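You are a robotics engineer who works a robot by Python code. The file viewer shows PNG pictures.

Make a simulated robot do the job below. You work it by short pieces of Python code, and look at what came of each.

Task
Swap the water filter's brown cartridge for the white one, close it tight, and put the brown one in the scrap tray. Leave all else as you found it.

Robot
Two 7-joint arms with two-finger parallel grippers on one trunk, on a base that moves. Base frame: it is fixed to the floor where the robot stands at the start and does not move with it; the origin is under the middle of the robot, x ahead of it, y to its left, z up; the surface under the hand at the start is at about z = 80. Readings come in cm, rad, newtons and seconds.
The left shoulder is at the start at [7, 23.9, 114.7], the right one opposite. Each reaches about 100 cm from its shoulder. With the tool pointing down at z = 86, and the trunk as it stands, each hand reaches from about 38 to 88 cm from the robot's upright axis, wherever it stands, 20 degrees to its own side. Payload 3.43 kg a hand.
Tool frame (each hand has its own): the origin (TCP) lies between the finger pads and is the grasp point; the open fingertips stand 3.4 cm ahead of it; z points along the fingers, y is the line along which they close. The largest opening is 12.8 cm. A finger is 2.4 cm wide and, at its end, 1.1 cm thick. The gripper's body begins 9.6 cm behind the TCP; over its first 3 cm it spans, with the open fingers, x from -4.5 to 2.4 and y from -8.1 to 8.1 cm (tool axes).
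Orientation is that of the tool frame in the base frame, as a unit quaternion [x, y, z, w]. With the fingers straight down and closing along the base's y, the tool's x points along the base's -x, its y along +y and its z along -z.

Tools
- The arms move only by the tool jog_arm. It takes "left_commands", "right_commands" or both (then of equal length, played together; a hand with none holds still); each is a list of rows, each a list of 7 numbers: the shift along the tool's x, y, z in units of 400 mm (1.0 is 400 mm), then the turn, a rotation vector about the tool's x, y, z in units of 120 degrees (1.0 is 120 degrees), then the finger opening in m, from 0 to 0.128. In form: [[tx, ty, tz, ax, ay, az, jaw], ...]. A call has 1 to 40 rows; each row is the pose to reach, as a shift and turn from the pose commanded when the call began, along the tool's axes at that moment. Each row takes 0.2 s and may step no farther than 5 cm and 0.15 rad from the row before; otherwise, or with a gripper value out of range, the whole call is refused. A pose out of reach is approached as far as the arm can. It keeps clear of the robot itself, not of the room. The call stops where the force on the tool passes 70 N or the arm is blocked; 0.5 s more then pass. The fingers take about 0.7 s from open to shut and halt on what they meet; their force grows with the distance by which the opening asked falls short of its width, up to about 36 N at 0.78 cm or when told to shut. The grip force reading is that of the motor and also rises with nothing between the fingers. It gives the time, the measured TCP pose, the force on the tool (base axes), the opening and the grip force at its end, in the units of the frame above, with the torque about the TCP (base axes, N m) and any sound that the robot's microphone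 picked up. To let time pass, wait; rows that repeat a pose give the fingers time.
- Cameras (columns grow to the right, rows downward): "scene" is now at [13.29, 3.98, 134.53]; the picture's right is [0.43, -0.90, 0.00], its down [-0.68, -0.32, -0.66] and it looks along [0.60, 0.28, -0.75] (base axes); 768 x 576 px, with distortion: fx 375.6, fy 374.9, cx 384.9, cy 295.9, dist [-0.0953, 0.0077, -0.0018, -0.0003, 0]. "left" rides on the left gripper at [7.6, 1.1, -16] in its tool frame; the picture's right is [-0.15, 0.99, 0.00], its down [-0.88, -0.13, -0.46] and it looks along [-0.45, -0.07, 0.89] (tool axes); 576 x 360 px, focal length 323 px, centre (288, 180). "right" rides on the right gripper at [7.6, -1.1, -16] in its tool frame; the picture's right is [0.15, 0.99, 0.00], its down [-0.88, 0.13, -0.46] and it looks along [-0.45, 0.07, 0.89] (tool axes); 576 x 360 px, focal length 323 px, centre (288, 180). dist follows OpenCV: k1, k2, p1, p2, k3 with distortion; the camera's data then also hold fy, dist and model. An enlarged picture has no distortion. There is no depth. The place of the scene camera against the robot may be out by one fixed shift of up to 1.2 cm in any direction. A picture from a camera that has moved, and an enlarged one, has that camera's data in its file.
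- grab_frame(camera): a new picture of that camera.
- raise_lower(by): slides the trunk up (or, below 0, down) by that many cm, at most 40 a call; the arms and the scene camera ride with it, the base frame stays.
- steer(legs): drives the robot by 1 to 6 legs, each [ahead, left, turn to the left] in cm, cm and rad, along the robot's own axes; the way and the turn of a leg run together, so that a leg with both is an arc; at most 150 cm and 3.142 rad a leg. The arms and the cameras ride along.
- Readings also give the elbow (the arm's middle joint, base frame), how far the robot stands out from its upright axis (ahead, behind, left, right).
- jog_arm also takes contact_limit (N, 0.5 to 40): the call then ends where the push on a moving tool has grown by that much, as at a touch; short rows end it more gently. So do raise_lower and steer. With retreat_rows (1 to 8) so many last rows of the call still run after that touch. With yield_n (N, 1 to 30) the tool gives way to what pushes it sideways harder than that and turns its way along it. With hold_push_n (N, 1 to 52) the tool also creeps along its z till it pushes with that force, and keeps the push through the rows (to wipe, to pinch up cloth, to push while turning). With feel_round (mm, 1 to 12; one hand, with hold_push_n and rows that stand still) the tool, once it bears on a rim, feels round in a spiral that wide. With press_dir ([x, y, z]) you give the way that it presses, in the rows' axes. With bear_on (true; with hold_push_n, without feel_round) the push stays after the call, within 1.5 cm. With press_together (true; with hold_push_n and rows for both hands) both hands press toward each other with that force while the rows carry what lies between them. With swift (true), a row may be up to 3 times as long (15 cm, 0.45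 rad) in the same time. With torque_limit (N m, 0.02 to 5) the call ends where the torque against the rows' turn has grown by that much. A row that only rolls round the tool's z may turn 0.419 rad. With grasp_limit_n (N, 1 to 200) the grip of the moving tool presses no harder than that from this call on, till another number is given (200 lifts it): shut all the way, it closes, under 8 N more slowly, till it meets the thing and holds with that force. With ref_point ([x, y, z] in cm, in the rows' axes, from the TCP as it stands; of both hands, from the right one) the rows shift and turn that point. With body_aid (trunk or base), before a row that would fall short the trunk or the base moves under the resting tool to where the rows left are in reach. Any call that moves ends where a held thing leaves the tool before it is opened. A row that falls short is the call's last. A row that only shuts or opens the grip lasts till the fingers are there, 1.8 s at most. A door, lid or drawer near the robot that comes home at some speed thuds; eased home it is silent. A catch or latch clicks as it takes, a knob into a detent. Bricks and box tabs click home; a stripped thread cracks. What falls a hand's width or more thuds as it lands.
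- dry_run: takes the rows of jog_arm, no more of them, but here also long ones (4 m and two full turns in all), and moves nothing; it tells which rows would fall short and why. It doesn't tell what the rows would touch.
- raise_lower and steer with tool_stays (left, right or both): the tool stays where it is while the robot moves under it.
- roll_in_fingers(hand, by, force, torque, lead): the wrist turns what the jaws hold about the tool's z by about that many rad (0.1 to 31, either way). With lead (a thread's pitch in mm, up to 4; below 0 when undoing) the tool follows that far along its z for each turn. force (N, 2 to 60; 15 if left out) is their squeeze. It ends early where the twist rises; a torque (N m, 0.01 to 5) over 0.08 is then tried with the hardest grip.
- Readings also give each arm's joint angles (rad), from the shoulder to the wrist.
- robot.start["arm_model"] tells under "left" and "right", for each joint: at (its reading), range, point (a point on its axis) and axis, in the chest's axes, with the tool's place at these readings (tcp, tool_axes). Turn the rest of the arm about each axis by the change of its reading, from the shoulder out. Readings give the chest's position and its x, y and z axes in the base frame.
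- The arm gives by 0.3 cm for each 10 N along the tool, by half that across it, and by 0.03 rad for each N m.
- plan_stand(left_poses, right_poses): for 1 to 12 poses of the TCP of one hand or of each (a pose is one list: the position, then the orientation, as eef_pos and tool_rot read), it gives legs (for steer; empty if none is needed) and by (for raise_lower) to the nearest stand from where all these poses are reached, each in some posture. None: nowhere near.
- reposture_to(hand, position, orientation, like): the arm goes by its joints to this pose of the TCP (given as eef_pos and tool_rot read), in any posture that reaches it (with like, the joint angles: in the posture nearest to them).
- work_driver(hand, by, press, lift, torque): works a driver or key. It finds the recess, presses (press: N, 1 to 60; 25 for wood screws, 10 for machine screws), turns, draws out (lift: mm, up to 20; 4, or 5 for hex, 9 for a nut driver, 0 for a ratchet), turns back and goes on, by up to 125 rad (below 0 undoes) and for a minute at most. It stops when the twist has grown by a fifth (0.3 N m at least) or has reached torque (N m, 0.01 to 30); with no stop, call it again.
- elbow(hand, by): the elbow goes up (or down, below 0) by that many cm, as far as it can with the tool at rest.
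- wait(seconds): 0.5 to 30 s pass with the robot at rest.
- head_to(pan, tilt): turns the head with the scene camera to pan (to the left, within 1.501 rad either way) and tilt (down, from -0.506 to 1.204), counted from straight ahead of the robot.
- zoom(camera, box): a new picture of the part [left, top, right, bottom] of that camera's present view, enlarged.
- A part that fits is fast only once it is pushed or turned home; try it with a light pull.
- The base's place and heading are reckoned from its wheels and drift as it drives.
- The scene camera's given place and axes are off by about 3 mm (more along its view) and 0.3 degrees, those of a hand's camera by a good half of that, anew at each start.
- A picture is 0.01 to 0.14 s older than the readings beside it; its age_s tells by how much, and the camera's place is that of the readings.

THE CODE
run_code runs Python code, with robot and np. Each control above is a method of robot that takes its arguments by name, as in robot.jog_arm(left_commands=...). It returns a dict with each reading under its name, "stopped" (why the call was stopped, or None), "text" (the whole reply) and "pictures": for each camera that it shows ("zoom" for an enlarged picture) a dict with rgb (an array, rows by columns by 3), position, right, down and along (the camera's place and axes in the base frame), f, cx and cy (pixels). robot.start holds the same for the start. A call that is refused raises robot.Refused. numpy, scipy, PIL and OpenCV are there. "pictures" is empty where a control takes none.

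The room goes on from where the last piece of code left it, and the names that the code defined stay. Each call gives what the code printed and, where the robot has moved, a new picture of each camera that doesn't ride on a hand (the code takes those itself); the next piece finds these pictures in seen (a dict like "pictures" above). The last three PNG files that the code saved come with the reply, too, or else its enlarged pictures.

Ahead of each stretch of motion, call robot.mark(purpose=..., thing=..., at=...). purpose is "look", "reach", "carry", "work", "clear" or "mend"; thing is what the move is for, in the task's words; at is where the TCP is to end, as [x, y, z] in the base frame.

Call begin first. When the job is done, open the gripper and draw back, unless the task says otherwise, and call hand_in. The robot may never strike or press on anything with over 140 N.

Request:
begin()

```text
The code runs in /workdir/runs/start0.
clock: 0.0
left_eef_pos: [48.68, 56.31, 121.61]
left_tool_rot: [-0.001, 1.0, 0.001, 0.0]
left_force: [-0.2, -0.2, -0.2]
left_moment: [-0.01, -0.01, 0.02]
left_grip_width: 12.81
left_grasp_force: 0.1
left_joint angles: [-0.206, 2.169, 0.387, 1.506, 2.15, -1.719, 0.162]
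left_elbow: [15.12, 58.57, 138.8]
right_eef_pos: [59.63, 7.79, 120.42]
right_tool_rot: [0.001, 1.0, -0.001, -0.001]
right_force: [0.0, 0.3, -0.5]
right_moment: [0.02, 0.01, 0.02]
right_grip_width: 12.82
right_grasp_force: 0.1
right_joint angles: [1.909, -0.009, -1.243, 1.157, -1.37, 1.991, -1.878]
right_elbow: [47.12, -20.53, 130.07]
trunk travel left (down, up): [-62.7, 31.3]
robot x, y, heading: [0.12, 0.04, 0.001]
stands out: [64.8, 29.9, 66.9, 30.3]
chest position: [0.43, 0.27, 114.71]
chest axes: [[1.0, 0.0, -0.0037], [0.0, 1.0, -0.0022], [0.0037, 0.0022, 1.0]]
head pan, tilt: [0.442, 0.848]
at 0 s; pictures: scene
```

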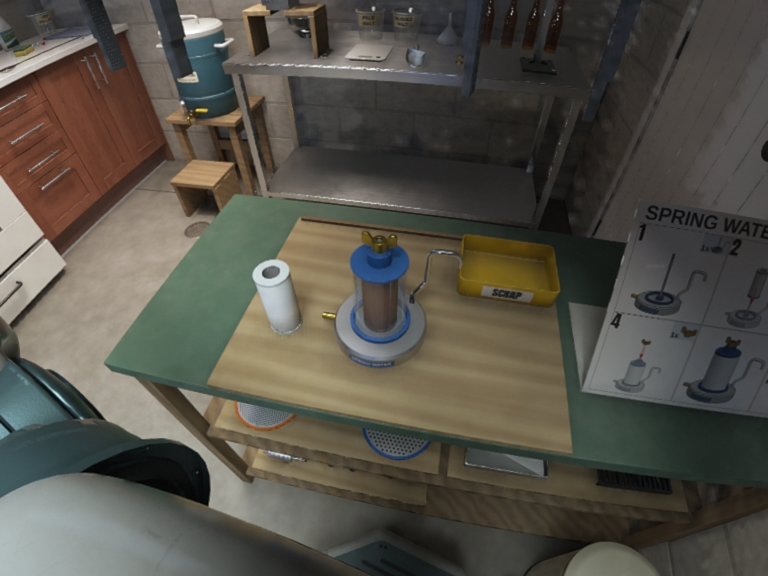

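```python
from PIL import Image
import json
print(robot.start.keys())
for k,v in robot.start.items():
    if k not in ('pictures','arm_model','text'): print(k,v)
print({k:(v if k!='rgb' else v.shape) for k,v in robot.start['pictures']['scene'].items()})
def save(p,name):
    Image.fromarray(np.asarray(p['rgb']).astype(np.uint8)).save(name)
z1=robot.zoom(camera='scene',box=[310,215,470,375]); 
print(z1['text'])
p=z1['pictures']['zoom']; print({k:(v if k!='rgb' else v.shape) for k,v in p.items()})
save(p,'a.png')
z2=robot.zoom(camera='scene',box=[568,190,768,430]); save(z2['pictures']['zoom'],'b.png')
z3=robot.zoom(camera='scene',box=[340,220,420,300]); save(z3['pictures']['zoom'],'c.png')
```

```text
dict_keys(['stopped', 'text', 'clock', 'left_eef_pos', 'left_tool_rot', 'left_force', 'left_moment', 'left_grip_width', 'left_grasp_force', 'left_joint angles', 'left_elbow', 'right_eef_pos', 'right_tool_rot', 'right_force', 'right_moment', 'right_grip_width', 'right_grasp_force', 'right_joint angles', 'right_elbow', 'trunk travel left (down, up)', 'robot x, y, heading', 'stands out', 'chest position', 'chest axes', 'head pan, tilt', 'pictures', 'arm_model'])
stopped None
clock 0.0
left_eef_pos [48.68, 56.31, 121.61]
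left_tool_rot [-0.001, 1.0, 0.001, 0.0]
left_force [-0.2, -0.2, -0.2]
left_moment [-0.01, -0.01, 0.02]
left_grip_width 12.81
left_grasp_force 0.1
left_joint angles [-0.206, 2.169, 0.387, 1.506, 2.15, -1.719, 0.162]
left_elbow [15.12, 58.57, 138.8]
right_eef_pos [59.63, 7.79, 120.42]
right_tool_rot [0.001, 1.0, -0.001, -0.001]
right_force [0.0, 0.3, -0.5]
right_moment [0.02, 0.01, 0.02]
right_grip_width 12.82
right_grasp_force 0.1
right_joint angles [1.909, -0.009, -1.243, 1.157, -1.37, 1.991, -1.878]
right_elbow [47.12, -20.53, 130.07]
trunk travel left (down, up) [-62.7, 31.3]
robot x, y, heading [0.12, 0.04, 0.001]
stands out [64.8, 29.9, 66.9, 30.3]
chest position [0.43, 0.27, 114.71]
chest axes [[1.0, 0.0, -0.0037], [0.0, 1.0, -0.0022], [0.0037, 0.0022, 1.0]]
head pan, tilt [0.442, 0.848]
{'position': array([ 13.29,   3.98, 134.53]), 'right': array([ 4.267e-01, -9.044e-01,  5.000e-04]), 'down': array([-0.6803, -0.3213, -0.6587]), 'along': array([ 0.5959,  0.2808, -0.7524]), 'f': 375.6, 'cx': 384.9, 'cy': 295.9, 'fy': 374.9, 'dist': array([-0.0953,  0.0077, -0.0018, -0.0003,  0.    ]), 'model': 'radial', 'age_s': 0.125, 'rgb': (576, 768, 3)}
3.56 times; it has an f, cx and cy of its own
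{'position': array([ 13.29,   3.98, 134.53]), 'right': array([ 4.267e-01, -9.044e-01,  5.000e-04]), 'down': array([-0.6803, -0.3213, -0.6587]), 'along': array([ 0.5959,  0.2808, -0.7524]), 'f': 1336.6, 'cx': 365.4, 'cy': 290.6, 'age_s': 0.125, 'rgb': (576, 768, 3)}
at 0 s; pictures: a.png, b.png, c.png
```

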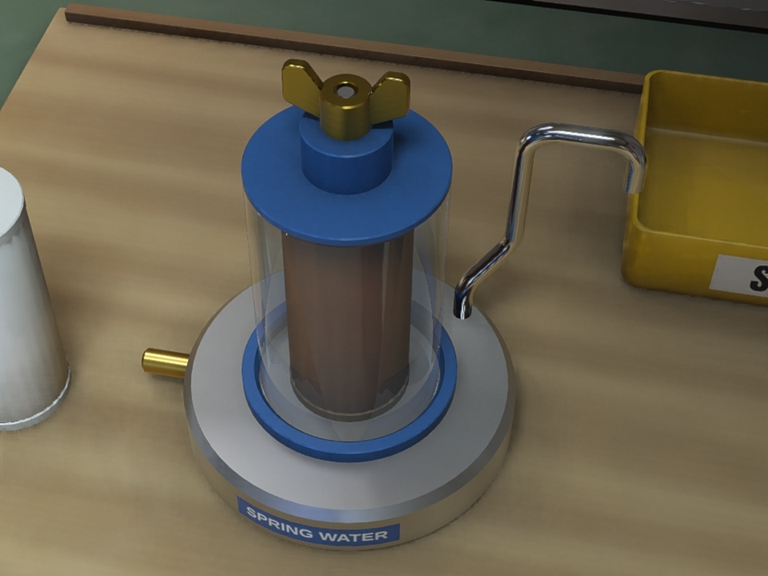

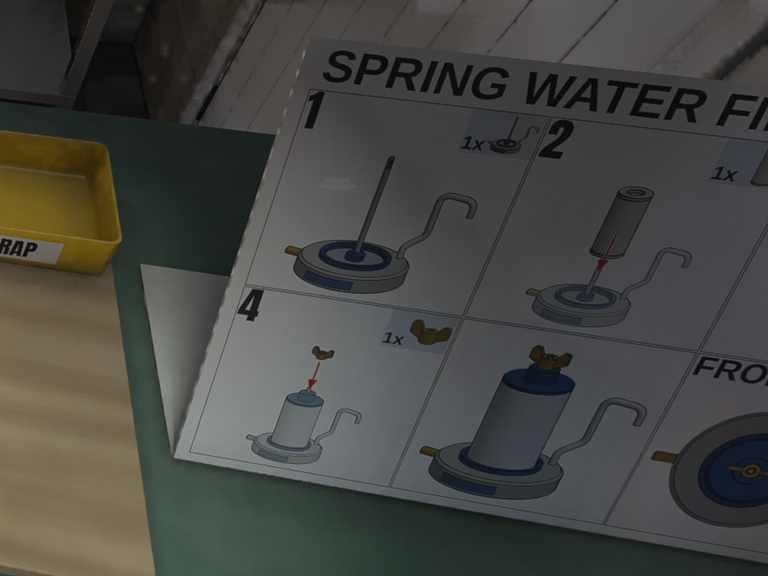

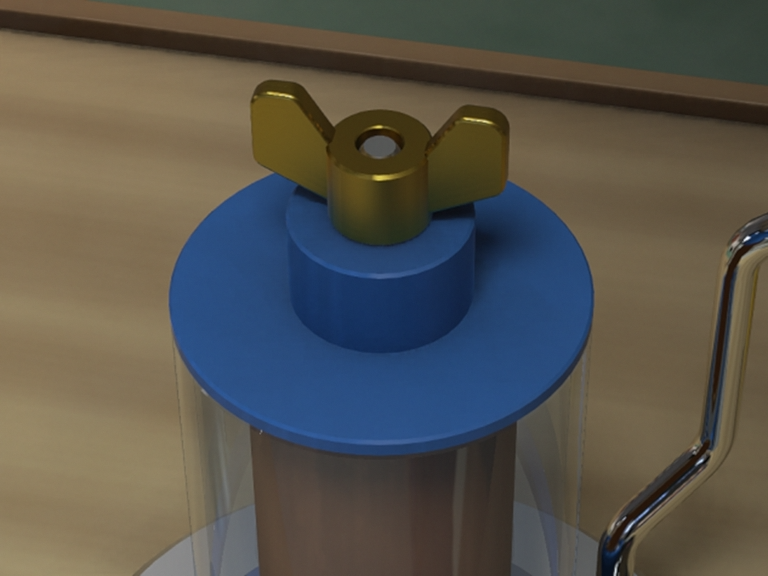

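```python
L0=robot.grab_frame(camera='left')['pictures']['left']; R0=robot.grab_frame(camera='right')['pictures']['right']
save(L0,'a.png'); save(R0,'b.png')
for p in (L0,R0): print({k:(v if k!='rgb' else v.shape) for k,v in p.items()})
z=robot.zoom(camera='scene',box=[230,245,330,345])['pictures']['zoom']; save(z,'c.png'); Zw=z
print(robot.start['arm_model'])
```

```text
{'position': array([ 41.14,  57.35, 137.59]), 'right': array([ 1.460e-01,  9.893e-01, -4.000e-04]), 'down': array([ 0.8802, -0.1298,  0.4564]), 'along': array([ 0.4515, -0.067 , -0.8897]), 'f': 322.9, 'cx': 288.0, 'cy': 180.0, 'age_s': 0.136, 'rgb': (360, 576, 3)}
{'position': array([ 52.09,   6.63, 136.43]), 'right': array([-0.1458,  0.9893, -0.0018]), 'down': array([0.8808, 0.1306, 0.455 ]), 'along': array([ 0.4504,  0.0647, -0.8905]), 'f': 322.9, 'cx': 288.0, 'cy': 180.0, 'age_s': 0.118, 'rgb': (360, 576, 3)}
{'left': {'at': [-0.2063, 2.16997, 0.38764, 1.50587, 2.15059, -1.72002, 0.16232], 'range': [[-1.15192, 2.96706], [-0.40143, 2.56563], [-2.56563, 2.56563], [0.03491, 2.51327], [-2.86234, 2.86234], [-2.00713, 2.00713], [-3.00197, 3.00197]], 'point': [[6.58, 16.07, 0.1], [6.58, 23.69, 0.11], [8.04, 34.28, 7.24], [14.61, 58.32, 24.24], [25.27, 59.33, 27.69], [47.59, 55.68, 31.23], [47.63, 55.7, 25.73]], 'axis': [[0.0, -1.0, -0.0022], [0.9795, 0.0005, -0.2013], [-0.1135, -0.8246, -0.5542], [0.2164, 0.5239, -0.8238], [-0.975, 0.1595, -0.1547], [-0.1607, -0.987, -0.0048], [-0.0068, -0.0038, 1.0]], 'slides': [False, False, False, False, False, False, False], 'tcp': [47.75, 55.77, 7.63], 'tool_axes': [[-1.0, -0.001, -0.0068], [-0.001, 1.0, 0.0038], [0.0068, 0.0038, -1.0]]}, 'right': {'at': [1.91026, -0.00803, -1.2425, 1.15646, -1.37043, 1.99142, -1.8778], 'range': [[-1.15192, 2.96706], [-0.40143, 2.56563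], [-2.56563, 2.56563], [0.03491, 2.51327], [-2.86234, 2.86234], [-2.00713, 2.00713], [-3.00197, 3.00197]], 'point': [[6.58, -16.59, 0.02], [6.58, -24.2, 0.01], [18.68, -24.11, 4.33], [46.54, -20.8, 15.41], [52.45, -12.66, 20.46], [58.7, 7.22, 29.92], [58.74, 7.24, 24.42]], 'axis': [[0.0, -1.0, -0.0022], [0.3364, 0.0021, -0.9417], [0.9417, 0.0073, 0.3364], [-0.316, -0.3245, 0.8916], [0.2732, 0.8688, 0.413], [-0.9533, 0.302, -0.0047], [0.006, 0.0035, -1.0]], 'slides': [False, False, False, False, False, False, False], 'tcp': [58.85, 7.3, 6.32], 'tool_axes': [[-1.0, -0.0003, -0.006], [-0.0003, 1.0, 0.0034], [0.006, 0.0035, -1.0]]}}
at 0 s; pictures: a.png, b.png, c.png
```

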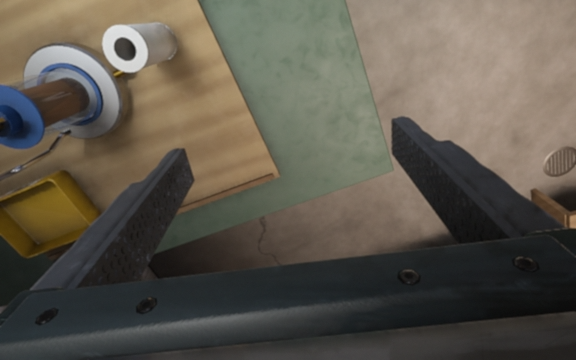

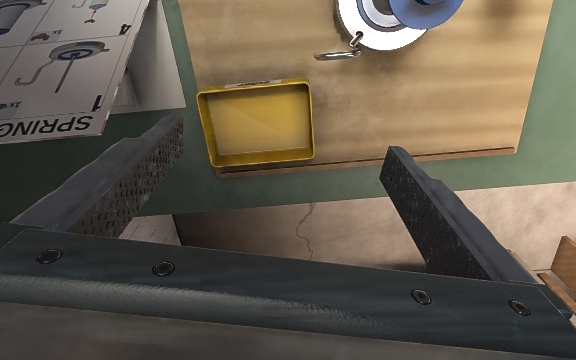

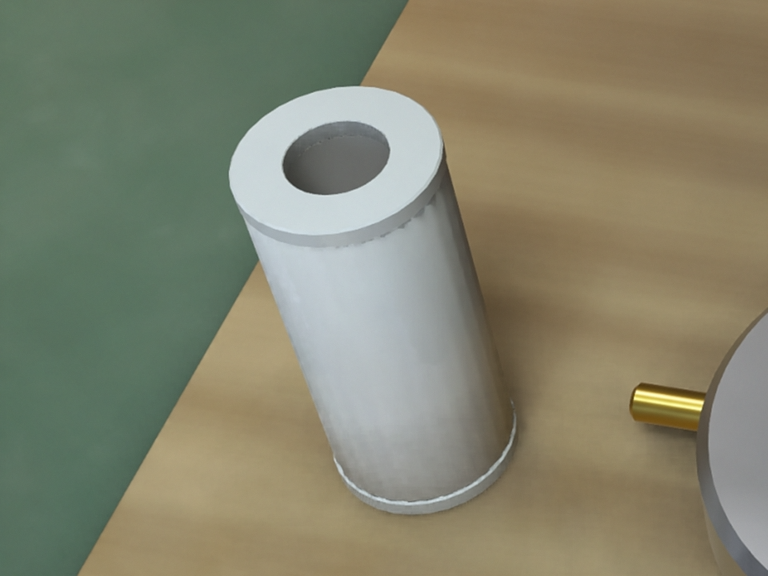

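```python
import cv2
from scipy.spatial.transform import Rotation as Rot
from scipy.optimize import least_squares
def ray(p,u,v):
    fx=p['f']; fy=p.get('fy',fx)
    if 'dist' in p and p['dist'] is not None:
        K=np.array([[fx,0,p['cx']],[0,fy,p['cy']],[0,0,1.]])
        x,y=cv2.undistortPoints(np.array([[[u,v]]],float),K,np.array(p['dist'],float))[0,0]
    else: x,y=(u-p['cx'])/fx,(v-p['cy'])/fy
    d=np.array(p['along'])+x*np.array(p['right'])+y*np.array(p['down'])
    return np.array(p['position'],float),d/np.linalg.norm(d)
def proj(p,X):
    X=np.atleast_2d(np.array(X,float))-p['position']
    c=np.stack([X@p['right'],X@p['down'],X@p['along']],1)
    x=c[:,0]/c[:,2];y=c[:,1]/c[:,2]
    if 'dist' in p and p['dist'] is not None:
        k1,k2,p1,p2,k3=p['dist']; r2=x*x+y*y; s=1+k1*r2+k2*r2**2+k3*r2**3
        x,y=x*s+2*p1*x*y+p2*(r2+2*x*x), y*s+p1*(r2+2*y*y)+2*p2*x*y
    return np.stack([p['f']*x+p['cx'],p.get('fy',p['f'])*y+p['cy']],1)
def onz(p,u,v,z):
    o,d=ray(p,u,v); return o+d*(z-o[2])/d[2]
def tri(*obs):
    A=np.zeros((3,3));b=np.zeros(3);rs=[]
    for p,u,v in obs:
        o,d=ray(p,u,v);M=np.eye(3)-np.outer(d,d);A+=M;b+=M@o;rs.append((o,M))
    X=np.linalg.solve(A,b); return X.round(2),[round(float(np.linalg.norm(M@(X-o))),2) for o,M in rs]
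def zoom(c,box,name=None):
    p=robot.zoom(camera=c,box=box)['pictures']['zoom']
    if name: save(p,name)
    return p
S0=robot.start['pictures']['scene']
Zf=z1['pictures']['zoom']; Zn=z3['pictures']['zoom']
ZL=zoom('left',[0,10,200,160],'a.png')
ZR=zoom('right',[300,0,480,100],'b.png')
ZR2=zoom('right',[180,60,340,190],'c.png')
```

```text
at 0 s; pictures: a.png, b.png, c.png
```

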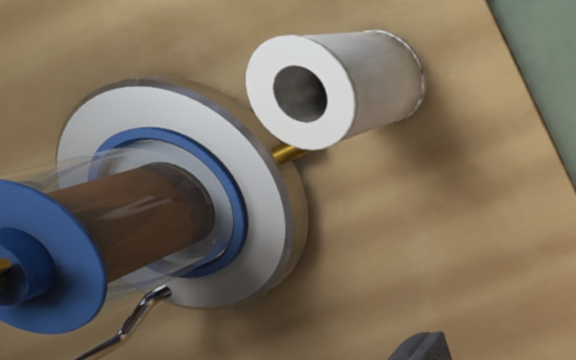

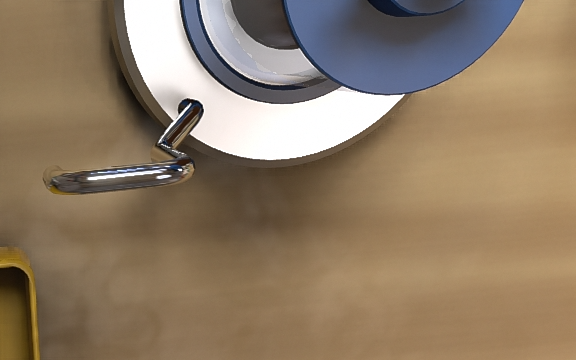

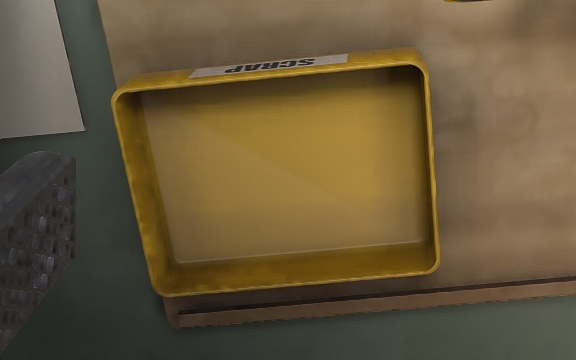

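```python
print('white top',tri((Zw,336,158),(ZL,300,93)))
print('spout foot',tri((Zf,462,313),(ZL,164,290),(ZR,191,109)))
print('rail left end',tri((Zf,68,12),(L0,274,176),(R0,514,151)))
print('board far left corner',tri((Zf,58,9),(L0,280,177)))
def fitcirc(obs,x0,fixz=None,fixr=None,fixxy=None):
    # obs: list of (pic,[(u,v),...])
    def full(q):
        q=np.array(q,float)
        if fixz is not None:q[2]=fixz
        if fixr is not None:q[3]=fixr
        if fixxy is not None:q[:2]=fixxy
        return q
    def res(q):
        q=full(q);r=[]
        for p,pts in obs:
            for u,v in pts:
                X=onz(p,u,v,q[2]); r.append(np.hypot(*(X[:2]-q[:2]))-q[3])
        return r
    s=least_squares(res,x0); return full(s.x).round(2),round(float(np.sqrt(np.mean(s.fun**2))),3)
cap=[(Zn,[(170,292),(190,236),(240,191),(540,203),(580,246),(593,290),(560,373),(480,425),(380,441),(280,423),(200,368)]),
 (ZL,[(0,181),(50,199),(90,240),(105,285),(90,320),(50,333),(10,326)]),
 (ZR,[(284,0),(296,45),(330,79),(385,94),(450,76),(500,38),(523,0)])]
print('cap',fitcirc(cap,[50,22,99,4.5]))
wt=[(Zw,[(230,178),(250,128),(300,96),(360,86),(420,104),(443,145),(420,195),(370,225),(310,235),(255,220)]),(ZL,[(246,80),(260,46),(290,35),(330,52),(355,100),(345,135),(312,150),(270,133)])]
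print('white top',fitcirc(wt,[42,36,93,3]))
wh=[(Zw,[(283,165),(300,136),(345,121),(380,131),(390,150),(370,182),(325,195),(295,187)]),(ZL,[(273,88),(294,66),(320,80),(328,100),(308,122),(283,111)])]
print('white hole',fitcirc(wh,[42,36,93,1.4]))
base=[(Zf,[(191,380),(205,325),(225,460),(280,497),(350,510),(430,491),(485,445),(507,385),(490,325)]),(ZL,[(62,165),(80,108),(140,85),(210,107),(265,170),(286,235),(265,288),(215,306)]),(ZR,[(122,0),(137,65),(170,118),(270,160),(345,142),(400,99)])]
print('base top',fitcirc(base,[50,22,83,7.5]))
```

```text
white top (array([41.99, 36.66, 94.34]), [0.05, 0.05])
spout foot (array([53.17, 17.5 , 84.77]), [0.23, 0.14, 0.29])
rail left end (array([68.  , 50.57, 81.96]), [0.25, 0.12, 0.34])
board far left corner (array([68.47, 51.76, 81.83]), [0.1, 0.1])
cap (array([47.6 , 20.86, 98.13,  4.06]), 0.286)
white top (array([42.05, 36.67, 94.31,  2.79]), 0.027)
white hole (array([42.05, 36.67, 94.33,  1.39]), 0.026)
base top (array([47.58, 20.88, 84.6 ,  7.33]), 0.263)
at 0 s; pictures: none, as the robot has not moved
```

```python
F1=zoom('scene',[70,10,210,110],'a.png')
F2=zoom('scene',[450,30,630,140],'b.png')
def Rm(q): return Rot.from_quat(q).as_matrix()
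st=robot.start
for h,F in (('left',F1),('right',F2)):
    P=np.array(st[h+'_eef_pos']);R=Rm(st[h+'_tool_rot'])
    for s in (-1,1):
        print(h,s,proj(F,[P+R@np.array([x,s*y,3.4]) for x in (-1.2,1.2) for y in (6.4,7.5)]).round(0).tolist())
```

```text
left -1 [[665.0, 421.0], [693.0, 427.0], [602.0, 448.0], [631.0, 454.0]]
left 1 [[363.0, 361.0], [339.0, 356.0], [296.0, 384.0], [272.0, 379.0]]
right -1 [[533.0, 446.0], [573.0, 453.0], [524.0, 480.0], [566.0, 487.0]]
right 1 [[102.0, 372.0], [68.0, 367.0], [80.0, 400.0], [45.0, 394.0]]
at 0 s; pictures: a.png, b.png
```

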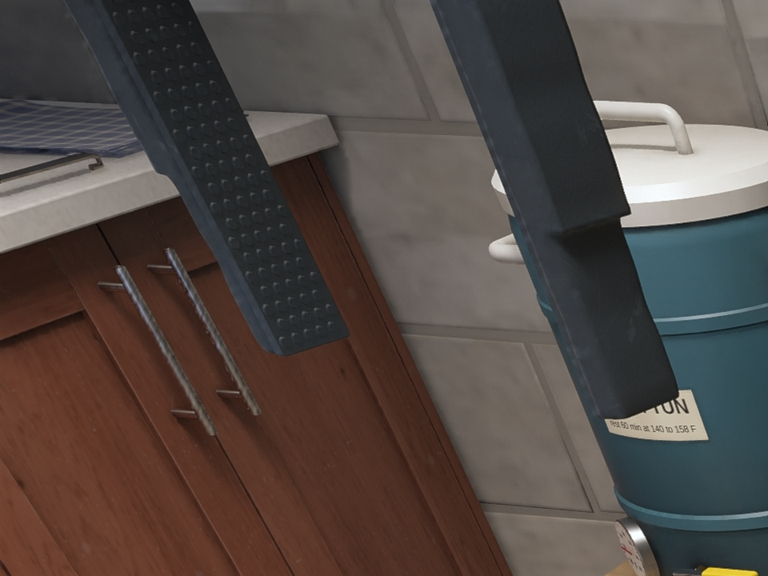

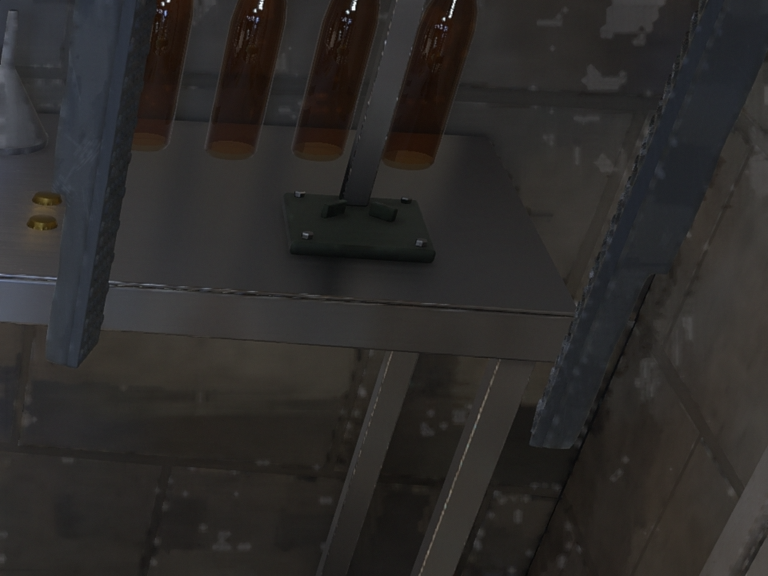

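```python
def adj(p,q):
    p=dict(p); R=Rot.from_rotvec(q[3:6]).as_matrix()
    p['position']=np.array(p['position'])+q[:3]
    for k in ('right','down','along'): p[k]=R@np.array(p[k])
    return p
def fp(h,x,y):
    return np.array(st[h+'_eef_pos'])+Rm(st[h+'_tool_rot'])@np.array([x,y,3.4])
fing=[(F1,fp('left',-1.2,6.4),(349,335)),(F1,fp('left',1.2,6.4),(283,356)),(F1,fp('left',1.2,7.5),(263,350)),
(F1,fp('left',-1.2,-7.5),(679,395)),(F1,fp('left',1.2,-7.5),(622,420)),
(F2,fp('right',1.2,-6.4),(530,446)),(F2,fp('right',1.2,-7.5),(571,450)),(F2,fp('right',1.2,6.4),(80,366)),(F2,fp('right',1.2,7.5),(47,361)),(F2,fp('right',-1.2,6.4),(99,340))]
def camof(p):
    P=np.array(p['position'])
    return 0 if np.allclose(P,S0['position'],atol=.1) else (1 if np.allclose(P,L0['position'],atol=.1) else 2)
circs=[cap,wt,wh,base]
ptsobs=[[(Zf,462,313),(ZL,164,290),(ZR,191,109)],[(Zf,58,9),(L0,280,177)],[(Zf,68,12),(L0,274,176),(R0,514,151)]]
def res(q):
    C=[q[0:6],q[6:12],q[12:18]]; r=[]
    for F,X,uv in fing:
        o,d=ray(adj(F,C[0]),*uv); r+=list(np.cross(X-o,d)/0.1)
    for i,ob in enumerate(circs):
        c=q[18+4*i:22+4*i]
        for p,pts in ob:
            pa=adj(p,C[camof(p)])
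            for u,v in pts:
                X=onz(pa,u,v,c[2]); r.append((np.hypot(*(X[:2]-c[:2]))-c[3])/0.1)
    for i,ob in enumerate(ptsobs):
        X=q[34+3*i:37+3*i]
        for p,u,v in ob:
            o,d=ray(adj(p,C[camof(p)]),u,v); r+=list(np.cross(X-o,d)/0.25)
    r+=list(C[0][:3]/0.8)+list(C[0][3:]/0.005)
    for k in (1,2): r+=list(C[k][:3]/0.15)+list(C[k][3:]/0.003)
    return np.array(r)
q0=np.r_[np.zeros(18),47.6,20.9,98,4,42,36.7,94.3,2.8,42,36.7,94.3,1.4,47.6,20.9,84.6,7.3,53,17.5,84.7,68,51.7,82,68,50.6,82]
s=least_squares(res,q0);q=s.x
np.set_printoptions(suppress=True,precision=3,linewidth=150)
print(q[:18].reshape(3,6));print(q[18:34].reshape(4,4));print(q[34:].reshape(-1,3));print(np.sqrt(np.mean(s.fun**2)))
CS=q[:6].copy();CL=q[6:12].copy();CR=q[12:18].copy()
```

```text
[[-0.289 -0.228 -0.883  0.002 -0.002 -0.001]
 [-0.092  0.023 -0.063  0.     0.003 -0.   ]
 [ 0.011  0.164 -0.014  0.003  0.    -0.001]]
[[47.377 20.763 97.643  4.112]
 [41.814 36.416 93.629  2.807]
 [41.814 36.411 93.653  1.394]
 [47.361 20.822 84.217  7.391]]
[[52.995 17.508 84.336]
 [68.528 51.727 80.98 ]
 [67.952 50.655 81.558]]
0.5323524011662413
at 0 s; pictures: none, as the robot has not moved
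```

```python
A=lambda p: adj(p,CS)
aZn,aZf,aZw,aS0=A(Zn),A(Zf),A(Zw),A(S0)
aZL=adj(ZL,CL);aZR=adj(ZR,CR);aZR2=adj(ZR2,CR);aR0=adj(R0,CR);aL0=adj(L0,CL)
AX=np.array([47.37,20.78])
print('hub top',fitcirc([(aZn,[(329,143),(345,119),(380,110),(415,119),(431,143),(415,168),(380,177),(345,168)])],[47,20,102,1],fixxy=AX))
print('hub hole',fitcirc([(aZn,[(355,142),(380,126),(404,142),(380,159)])],[47,20,102,1],fixxy=AX))
print('hub bottom',fitcirc([(aZn,[(330,216),(345,235),(380,245),(415,235),(431,215)])],[47,20,100,1],fixxy=AX))
print('knob top',fitcirc([(aZn,[(286,212),(310,255),(380,276),(450,255),(476,212)])],[47,20,100,2],fixxy=AX))
print('knob bottom',fitcirc([(aZn,[(291,295),(320,335),(380,352),(440,337),(472,295)])],[47,20,98,2],fixxy=AX))
print('ring outer top',fitcirc([(aZf,[(243,368),(270,425),(350,455),(430,425),(456,368)])],[47,20,85,5],fixxy=AX))
print('ring inner top',fitcirc([(aZf,[(256,368),(282,418),(350,443),(420,417),(444,368)])],[47,20,85,5],fixxy=AX))
print('brown bottom',fitcirc([(aZf,[(292,380),(310,406),(350,420),(390,407),(408,380)])],[47,20,85,3],fixxy=AX))
print('base bottom',fitcirc([(aZf,[(230,508),(350,551),(470,508),(505,455)])],[47,20,81,8],fixxy=AX))
print('white bottom',fitcirc([(aZw,[(345,485),(375,508),(410,515),(460,505),(500,472),(517,435)])],[42,36,81,2.8],fixxy=[41.81,36.41]))
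# tray rim
for a,b in [((463,235),(438,272)),((555,245),(158,296)),((560,292),(111,92)),((459,279),(427,60))]:
    print('tray',tri((aS0,*a),(aZR2,*b)))
for uv in [(301,217),(208,384),(572,452),(556,305)]: print('board',onz(aS0,*uv,81))
for uv in [(235,195),(106,365),(767,487)]: print('table',onz(aS0,*uv,80.5))
print('spout top',tri((aZf,545,133),(aZR,175,170)),tri((aZf,625,143),(aZR,62,183)))
# wings
for z in (102,102.5,103,103.5):
    a=onz(aZn,272,86,z);b=onz(aZn,487,112,z);print(z,a,b,(a+b)/2,np.degrees(np.arctan2(*(a-b)[[1,0]])))
```

```text
hub top (array([ 47.37,  20.78, 101.31,   0.95]), 0.019)
hub hole (array([ 47.37,  20.78, 133.65,  38.36]), 0.0)
hub bottom (array([47.37, 20.78, 99.67,  0.96]), 0.013)
knob top (array([47.37, 20.78, 99.65,  1.79]), 0.019)
knob bottom (array([47.37, 20.78, 97.66,  1.77]), 0.015)
ring outer top (array([47.37, 20.78, 84.76,  4.93]), 0.032)
ring inner top (array([47.37, 20.78, 84.84,  4.34]), 0.042)
brown bottom (array([47.37, 20.78, 84.31,  2.73]), 0.034)
base bottom (array([47.37, 20.78, 81.31,  7.76]), 0.019)
white bottom (array([41.81, 36.41, 81.24,  2.77]), 0.054)
tray (array([73.24, 14.59, 85.06]), [0.08, 0.08])
tray (array([76.95, -2.73, 86.1 ]), [0.22, 0.22])
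tray (array([64.83, -5.64, 85.84]), [0.01, 0.01])
tray (array([60.63, 11.55, 85.43]), [0.02, 0.02])
board [68.668 51.445 81.   ]
board [26.102 40.924 81.   ]
board [ 39.463 -12.922  81.   ]
board [66.358 -6.344 81.   ]
table [70.007 72.695 80.5  ]
table [20.675 60.097 80.5  ]
table [ 45.2   -42.121  80.5  ]
spout top (array([54.97, 15.17, 95.21]), [0.12, 0.12]) (array([56.02, 11.51, 95.02]), [0.28, 0.28])
102 [ 47.259  22.902 102.   ] [ 48.265  19.003 102.   ] [ 47.762  20.952 102.   ] 104.46360888228091
102.5 [ 46.718  22.599 102.5  ] [ 47.708  18.762 102.5  ] [ 47.213  20.68  102.5  ] 104.46360888228091
103 [ 46.177  22.296 103.   ] [ 47.151  18.521 103.   ] [ 46.664  20.409 103.   ] 104.46360888228092
103.5 [ 45.636  21.994 103.5  ] [ 46.593  18.28  103.5  ] [ 46.115  20.137 103.5  ] 104.46360888228081
at 0 s; pictures: none, as the robot has not moved
```

```python
robot.mark(purpose='look',thing="the water filter's instruction sheet",at=list(st['right_eef_pos']))
r=robot.head_to(pan=0.08,tilt=0.848)
print(r['text'])
S1=robot.grab_frame(camera='scene')['pictures']['scene']
Zs=zoom('scene',[460,150,768,400],'a.png')
```

```text
clock: 1.2
left_eef_pos: [48.68, 56.27, 121.58]
left_tool_rot: [-0.001, 1.0, 0.0, -0.001]
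left_force: [0.6, -0.3, -0.1]
left_moment: [-0.01, -0.02, 0.02]
left_grip_width: 12.81
left_grasp_force: 0.2
left_joint angles: [-0.208, 2.169, 0.387, 1.506, 2.152, -1.719, 0.162]
left_elbow: [15.12, 58.57, 138.8]
right_eef_pos: [59.64, 7.74, 120.43]
right_tool_rot: [0.001, 1.0, -0.001, -0.001]
right_force: [-0.4, 0.7, -0.6]
right_moment: [-0.02, -0.01, -0.02]
right_grip_width: 12.82
right_grasp_force: 0.1
right_joint angles: [1.911, -0.009, -1.243, 1.155, -1.37, 1.993, -1.878]
right_elbow: [47.12, -20.53, 130.07]
trunk travel left (down, up): [-62.7, 31.3]
robot x, y, heading: [0.12, 0.04, 0.001]
stands out: [64.8, 29.9, 66.9, 30.3]
chest position: [0.43, 0.27, 114.71]
chest axes: [[1.0, 0.0, -0.0037], [0.0, 1.0, -0.0022], [0.0037, 0.0022, 1.0]]
head pan, tilt: [0.082, 0.848]
at 1 s; pictures: scene, a.png
```

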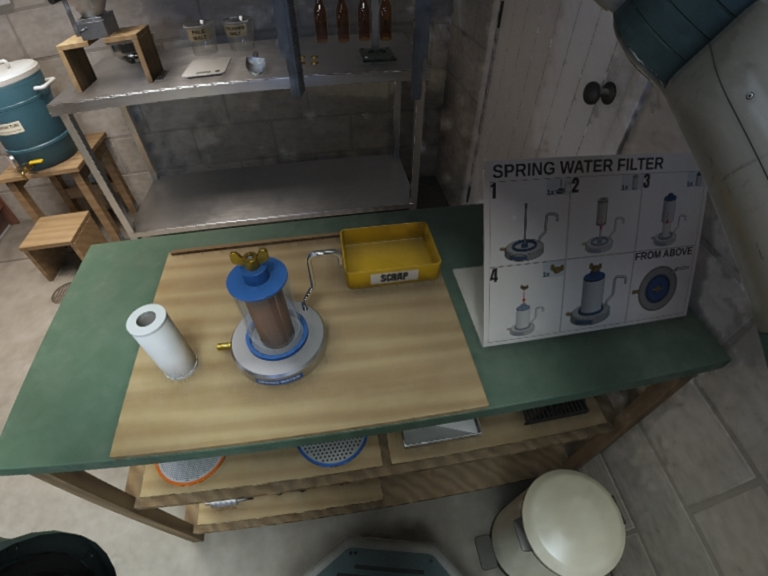

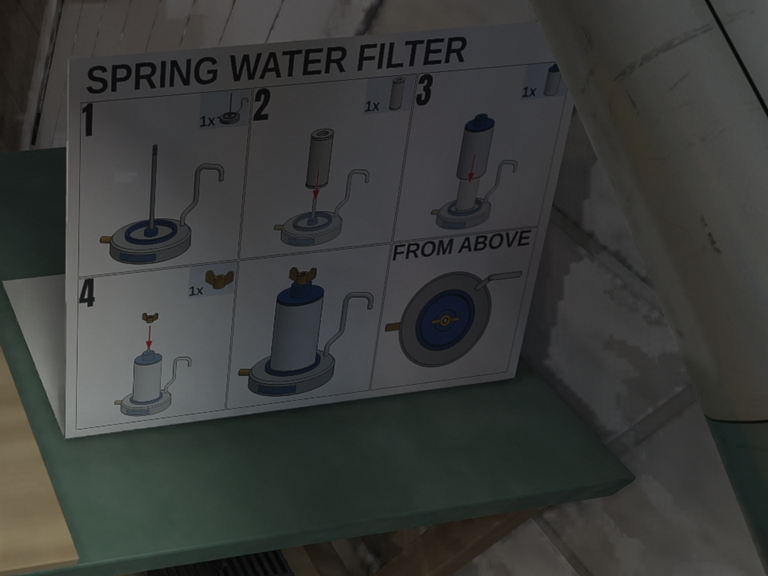

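```python
last=r
aS1=A(S1)
print('check',proj(aS1,[[47.37,20.78,101.3],[41.81,36.41,93.64]]))
print('sheet top-left',tri((aS1,485,161),(aS0,638,203),(aR0,103,135)))
for uv in [(484,346),(687,315),(453,269)]: print(onz(aS1,*uv,80.5))
R_DOWN=np.array([[-1,0,0],[0,1,0],[0,0,-1.]])
def Rz(d): return Rot.from_euler('z',d,degrees=True).as_matrix()
def Rdown(psi): return Rz(psi)@R_DOWN
cmd={h:[np.array(last[h+'_eef_pos'],float),Rm(last[h+'_tool_rot'])] for h in ('left','right')}
def row(h,P,R,jaw):
    P0,R0_=cmd[h]
    t=R0_.T@(np.array(P)-P0)/40; a=Rot.from_matrix(R0_.T@R).as_rotvec()/np.radians(120)
    return [*map(float,t),*map(float,a),float(jaw)]
def rowpsi(h,P,dpsi,jaw):
    P0,R0_=cmd[h]
    t=R0_.T@(np.array(P)-P0)/40; a=R0_.T@np.array([0,0,dpsi/120])
    return [*map(float,t),*map(float,a),float(jaw)]
Pn=[47.37,20.78,103.3]
for h in ('right','left'):
    for seq in ([-75.5,0,60,104.5],[-75.5,-165,-255.5,-165,-75.5,0,60,104.5]):
        try:
            d=robot.dry_run(**{h+'_commands':[rowpsi(h,Pn,a,0.06) for a in seq]}); print(h,seq,d['text'],'\n',[k for k in d])
        except Exception as e: print(h,e)
```

```text
check [[250.19  257.084]
 [146.855 319.27 ]]
sheet top-left (array([ 65.24,  -9.76, 105.87]), [0.3, 0.31, 0.02])
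[ 50.401 -13.17   80.5  ]
[ 60.031 -53.878  80.5  ]
[68.707 -8.585 80.5  ]
right [-75.5, 0, 60, 104.5] right hand would fall short: row 4 (row 4: joint 7 at its end (1 is at the shoulder); short by 0.0 cm and 0.262 rad; another posture of the arm reaches the last pose; with body_aid the robot looks for a place from which the rows are in reach) 
 ['stopped', 'text', 'right hand would fall short', 'pictures']
right [-75.5, -165, -255.5, -165, -75.5, 0, 60, 104.5] right hand would fall short: row 8 (row 8: joint 7 at its end (1 is at the shoulder); short by 0.0 cm and 0.244 rad; another posture of the arm reaches the last pose; with body_aid the robot looks for a place from which the rows are in reach) 
 ['stopped', 'text', 'right hand would fall short', 'pictures']
left [-75.5, 0, 60, 104.5] every row is in reach 
 ['stopped', 'text', 'every row is in reach', 'pictures']
left [-75.5, -165, -255.5, -165, -75.5, 0, 60, 104.5] left hand would fall short: row 3 (row 3: joint 1, 7 at its end (1 is at the shoulder); short by 0.2 cm and 0.105 rad; another posture of the arm reaches the last pose; with body_aid the robot looks for a place from which the rows are in reach) 
 ['stopped', 'text', 'left hand would fall short', 'pictures']
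at 1 s; pictures: scene
```

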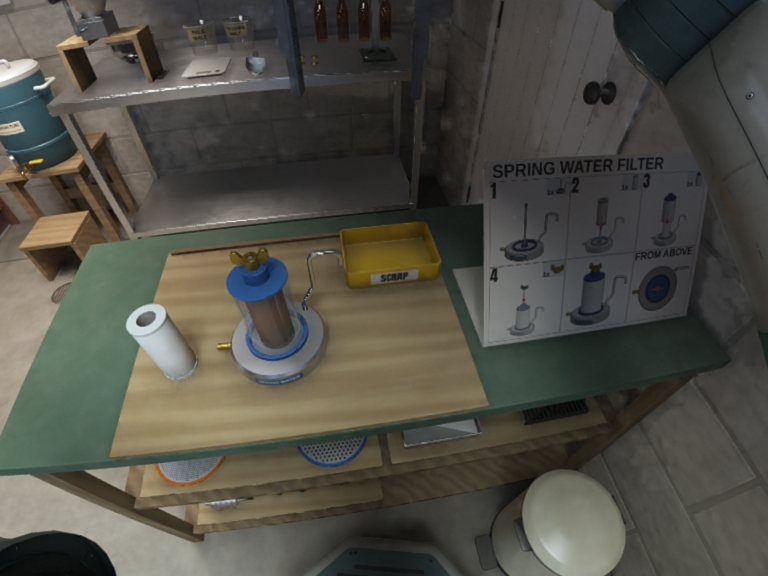

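```python
from scipy.spatial.transform import Slerp
from scipy.interpolate import PchipInterpolator
jaw={'left':0.128,'right':0.128}
def psi_of(R):
    M=R@R_DOWN.T; return float(np.degrees(np.arctan2(M[1,0]-M[0,1],M[0,0]+M[1,1])))
def show(r,h):
    R=Rm(r[h+'_tool_rot'])
    print(h,'t',r['clock'],'stop',r['stopped'],'pos',r[h+'_eef_pos'],'psi %.1f'%psi_of(R),'z-ax',R[:2,2].round(4),'F',r[h+'_force'],'M',r[h+'_moment'],'w',r[h+'_grip_width'],'g',r[h+'_grasp_force'],{k:v for k,v in r.items() if k not in st and k!='pictures'})
def sync(h,r=None):
    r=r or last; cmd[h]=[np.array(r[h+'_eef_pos'],float),Rm(r[h+'_tool_rot'])]
def play(poses,quiet=False,**kw):
    # poses: {hand:[(P,R,jaw),...]}
    global last
    args={h+'_commands':[row(h,*x) for x in L] for h,L in poses.items()}
    r=robot.jog_arm(**args,**kw); last=r
    for h,L in poses.items():
        jaw[h]=L[-1][2]
        if r['stopped'] or any(k in kw for k in ('hold_push_n','yield_n')): sync(h,r)
        else: cmd[h]=[np.array(L[-1][0],float),L[-1][1]]
        if not quiet: show(r,h)
    return r
def dry(poses):
    return robot.dry_run(**{h+'_commands':[row(h,*x) for x in L] for h,L in poses.items()})['text']
def path(h,wps,R1=None,j1=None,n=None,vmax=4.0,rspan=(0,1),jspan=(0,1),smooth=3.0):
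    # polyline through wps with rounded corners, eased timing
    P=[cmd[h][0]]+[np.array(w,float) for w in wps]; R0_=cmd[h][1]; R1=R0_ if R1 is None else R1
    j0=jaw[h]; j1=j0 if j1 is None else j1
    pts=[P[0]]
    for i in range(1,len(P)-1):
        a,b,c=P[i-1],P[i],P[i+1]; la,lc=np.linalg.norm(b-a),np.linalg.norm(c-b)
        sm=smooth[i-1] if hasattr(smooth,'__len__') else smooth
        d=min(sm,la/2,lc/2); p0=b+(a-b)/la*d; p2=b+(c-b)/lc*d
        pts+=[(1-t)**2*p0+2*t*(1-t)*b+t*t*p2 for t in np.linspace(0,1,12)]
    pts.append(P[-1]); pts=np.array(pts)
    s=np.r_[0,np.cumsum(np.linalg.norm(np.diff(pts,axis=0),axis=1))]; Ltot=s[-1]
    rv=Rot.from_matrix(R0_.T@R1).as_rotvec()
    def ease(t,a=0.22):
        v=1/(1-a)
        return v*t*t/(2*a) if t<a else (1-v*(1-t)**2/(2*a) if t>1-a else v*(t-a/2))
    def mk(n):
        out=[]
        for k in range(1,n+1):
            u=ease(k/n); p=np.array([np.interp(u*Ltot,s,pts[:,i]) for i in range(3)])
            ur=np.clip((u-rspan[0])/(rspan[1]-rspan[0]),0,1); uj=np.clip((u-jspan[0])/(jspan[1]-jspan[0]),0,1)
            out.append((p,R0_@Rot.from_rotvec(rv*ur).as_matrix(),j0+(j1-j0)*uj))
        return out
    def ok(o):
        pp,RR=cmd[h]
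        for p,R,_ in o:
            if np.linalg.norm(p-pp)>vmax or Rot.from_matrix(RR.T@R).magnitude()>0.145: return False
            pp,RR=p,R
        return True
    m=n or 1
    while not ok(mk(m)): m+=1
    return mk(m)
def grab(c,name=None):
    p=robot.grab_frame(camera=c)['pictures'][c]
    if name: save(p,name)
    return p
tgt=[47.37,20.78,107.5]
pl={'right':path('right',[[48.5,19.6,112],tgt],Rdown(-75.5),0.06,smooth=4)}
print(len(pl['right']),dry(pl))
robot.mark(purpose='reach',thing="the water filter's wing nut",at=[47.37,20.78,103.3])
play(pl)
print(last['right_joint angles'])
R1=grab('right','a.png')
uv=proj(R1,[47.37,20.78,101.3])[0];print(uv)
R1z=zoom('right',[int(uv[0]-60),int(uv[1]-38),int(uv[0]+60),int(uv[1]+38)],'b.png')
S2z=zoom('scene',[195,190,325,290],'c.png')
```

```text
12 every row is in reach
right t 4.8 stop None pos [47.23, 20.67, 107.61] psi -75.3 z-ax [-0.002 -0.003] F [-0.2, -0.6, 0.1] M [0.0, -0.04, 0.02] w 6.11 g 0.0 {"right joints allow a turn about the tool's z of": [2.618, -2.793]}
[2.049, -0.178, -1.667, 1.442, -1.08, 1.464, -0.257]
[289.685 134.202]
at 5 s; pictures: scene, a.png, b.png, c.png
```

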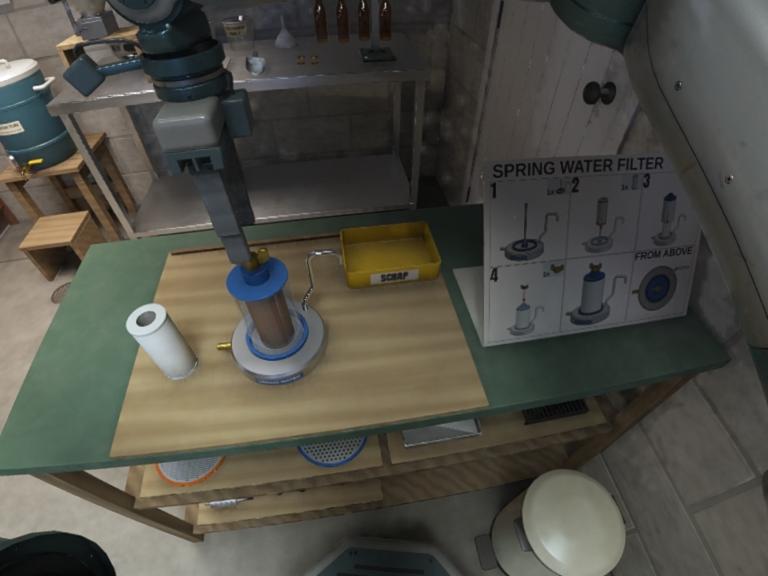

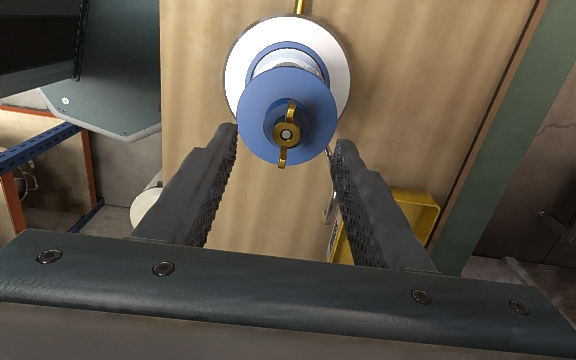

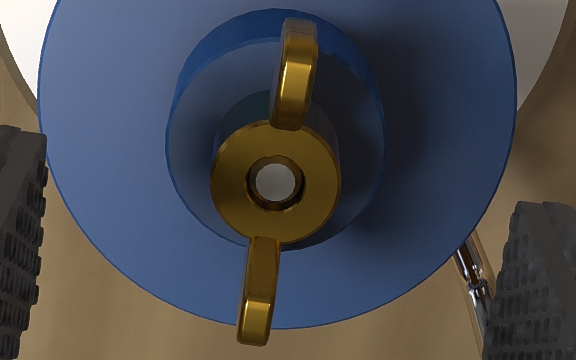

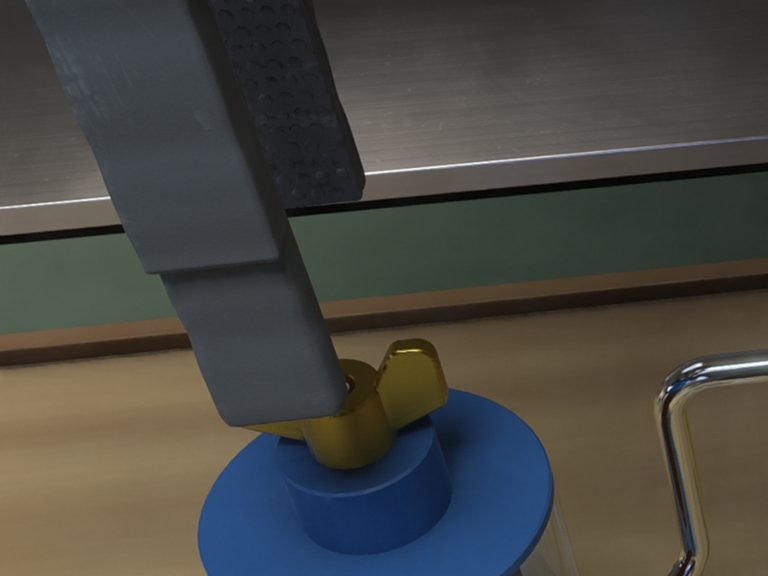

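```python
print(R1z['f'],R1z['position'])
hub=[(210,181),(229,138),(320,138),(341,183),(321,226),(295,241),(232,228)]
capR=[(38,100),(46,25),(60,195),(130,283),(215,322),(300,327),(400,293),(480,215),(517,115),(507,25)]
knobR=[(165,145),(190,75),(255,38),(340,55),(385,145),(360,212),(300,248),(200,222)]
print('hub',fitcirc([(R1z,hub)],[47,20,101.3,1],fixz=101.3))
print('cap',fitcirc([(R1z,capR)],[47,20,97.65,4],fixz=97.65))
print('knob',fitcirc([(R1z,knobR)],[47,20,99.65,2],fixz=99.65))
print('hub+scene',tri((R1z,275.5,181),(aZn,380,143)))
print('rod top',tri((R1z,275.5,182),(aZn,379,149)))
for z in (101.5,102,102.5):
    a=onz(R1z,301,20,z);b=onz(R1z,252,345,z);print(z,a,b,(a+b)/2,np.linalg.norm(a-b),np.degrees(np.arctan2(*(a-b)[[1,0]])))
# finger corners
P=np.array(last['right_eef_pos']);R=Rm(last['right_tool_rot'])
for s_ in (-1,1): print(proj(R1z,[P+R@np.array([1.2,s_*y,3.4]) for y in (3.055,4.155)]))
print(last['robot x, y, heading'],last['chest position'])
```

```text
1529.7 [ 44.27  27.85 123.64]
hub (array([ 47.16,  20.65, 101.3 ,   1.  ]), 0.006)
cap (array([47.12, 20.7 , 97.65,  4.17]), 0.029)
knob (array([47.13, 20.69, 99.65,  1.8 ]), 0.011)
hub+scene (array([ 47.16,  20.7 , 101.47]), [0.05, 0.05])
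rod top (array([ 47.16,  20.68, 101.36]), [0.01, 0.01])
101.5 [ 46.509  23.135 101.5  ] [ 47.853  18.074 101.5  ] [ 47.181  20.605 101.5  ] 5.235987946367566 104.86793322865488
102 [ 46.459  23.241 102.   ] [ 47.772  18.295 102.   ] [ 47.115  20.768 102.   ] 5.117740702772997 104.86793322865489
102.5 [ 46.408  23.348 102.5  ] [ 47.691  18.516 102.5  ] [ 47.049  20.932 102.5  ] 4.999493459178424 104.86793322865482
[[ 61.441 138.884]
 [-22.539 126.937]]
[[516.775 203.661]
 [596.8   215.046]]
[0.12, 0.04, 0.001] [0.4, 0.32, 114.67]
at 5 s; pictures: none, as the robot has not moved
```

```python
AX=np.array([47.26,20.72])
sync('right')
play({'right':path('right',[[*AX,103.4]],Rdown(-75.2),0.04,n=5)},contact_limit=6)
if not last['stopped']:
    play({'right':[(cmd['right'][0],cmd['right'][1],0.0)]})
R2z=zoom('right',[218,110,358,198],'a.png')
S3z=zoom('scene',[195,220,345,390],'b.png')
```

```text
right t 7.2 stop None pos [47.4, 20.73, 103.25] psi -75.3 z-ax [-0.     0.003] F [0.3, 1.0, -0.1] M [-0.01, 0.03, -0.01] w 3.89 g 0.1 {"right joints allow a turn about the tool's z of": [2.618, -2.793]}
right t 7.8 stop None pos [47.45, 20.75, 103.26] psi -75.3 z-ax [-0.     0.003] F [0.3, -0.6, 0.3] M [0.04, 0.04, 0.0] w 1.82 g 36.0 {'left_mean force': [0.17, -0.26, 0.04], 'right_mean force': [0.86, 0.53, 0.19], "right joints allow a turn about the tool's z of": [2.618, -2.793]}
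at 8 s; pictures: scene, a.png, b.png
```

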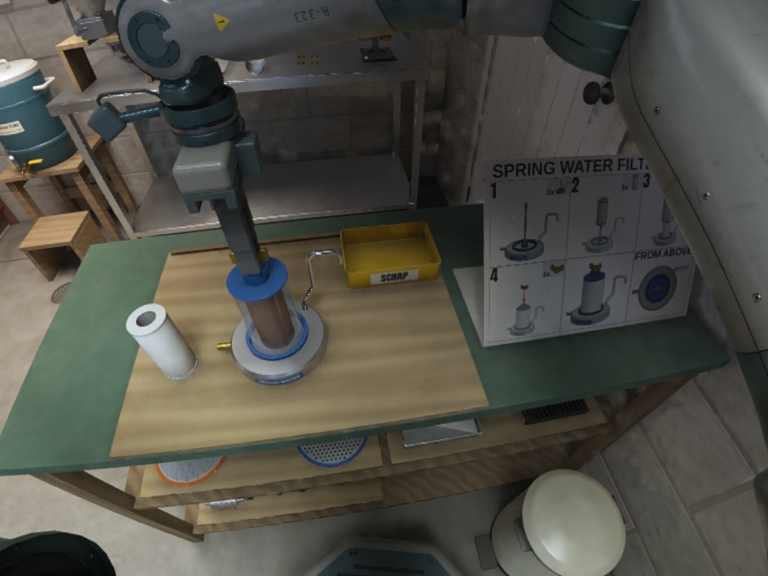

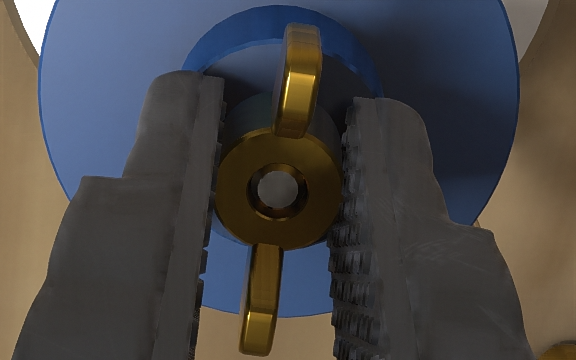

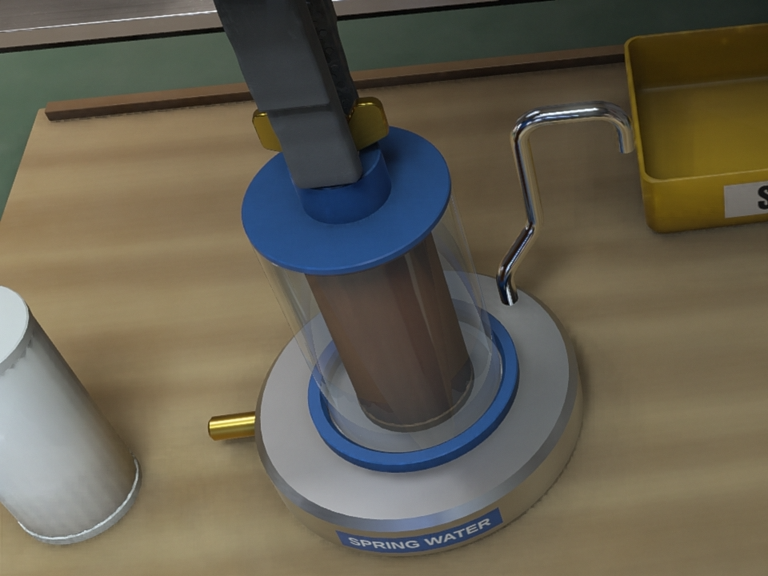

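```python
def intool(X,h,r=None):
    r=r or last
    return (Rm(r[h+'_tool_rot']).T@(np.array(X[:3])-np.array(r[h+'_eef_pos']))).round(2)
hub=[(216,187),(233,146),(325,146),(343,190),(324,233),(297,248),(237,236)]
c,e=fitcirc([(R2z,hub)],[47,20,101.3,1],fixz=101.35);print(c,e,intool(c,'right'))
capR=[(38,85),(47,15),(66,195),(130,270),(500,175),(520,100),(507,5),(280,317),(220,313)]
c,e=fitcirc([(R2z,capR)],[47,20,97.65,4],fixz=97.7);print(c,e,intool(c,'right'))
P=np.array(last['right_eef_pos']);R=Rm(last['right_tool_rot'])
for s_ in (-1,1): print(proj(R2z,[P+R@np.array([1.2,s_*y,3.4]) for y in (0.91,2.01)]))
```

```text
[ 47.33  20.79 101.35   0.96] 0.015 [ 0.06 -0.11  1.91]
[47.29 20.82 97.7   4.14] 0.027 [ 0.09 -0.14  5.56]
[[238.453  77.749]
 [166.883  67.575]]
[[355.712  94.416]
 [425.895 104.392]]
at 8 s; pictures: none, as the robot has not moved
```

```python
def roll(h,dpsi,n,dz=0.0,j=None,start=None):
    P,R=start or cmd[h]; j=jaw[h] if j is None else j
    return [(P+R@np.array([0,0,-dz*k/n]),R@Rot.from_rotvec([0,0,-np.radians(dpsi)*k/n]).as_matrix(),j) for k in range(1,n+1)]
robot.mark(purpose='work',thing="the water filter's wing nut (undo)",at=[47.4,20.75,103.3])
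play({'right':roll('right',40,6)},torque_limit=1.5)
R2z=zoom('right',[218,110,358,198],'a.png')
S4z=zoom('scene',[195,220,345,390],'b.png')
```

```text
right t 9.4 stop None pos [47.31, 20.72, 103.56] psi -35.5 z-ax [0.001 0.002] F [3.7, 0.7, 0.0] M [0.02, 0.0, -0.04] w 1.82 g 36.0 {"right joints allow a turn about the tool's z of": [3.316, -2.094]}
at 9 s; pictures: scene, a.png, b.png
```

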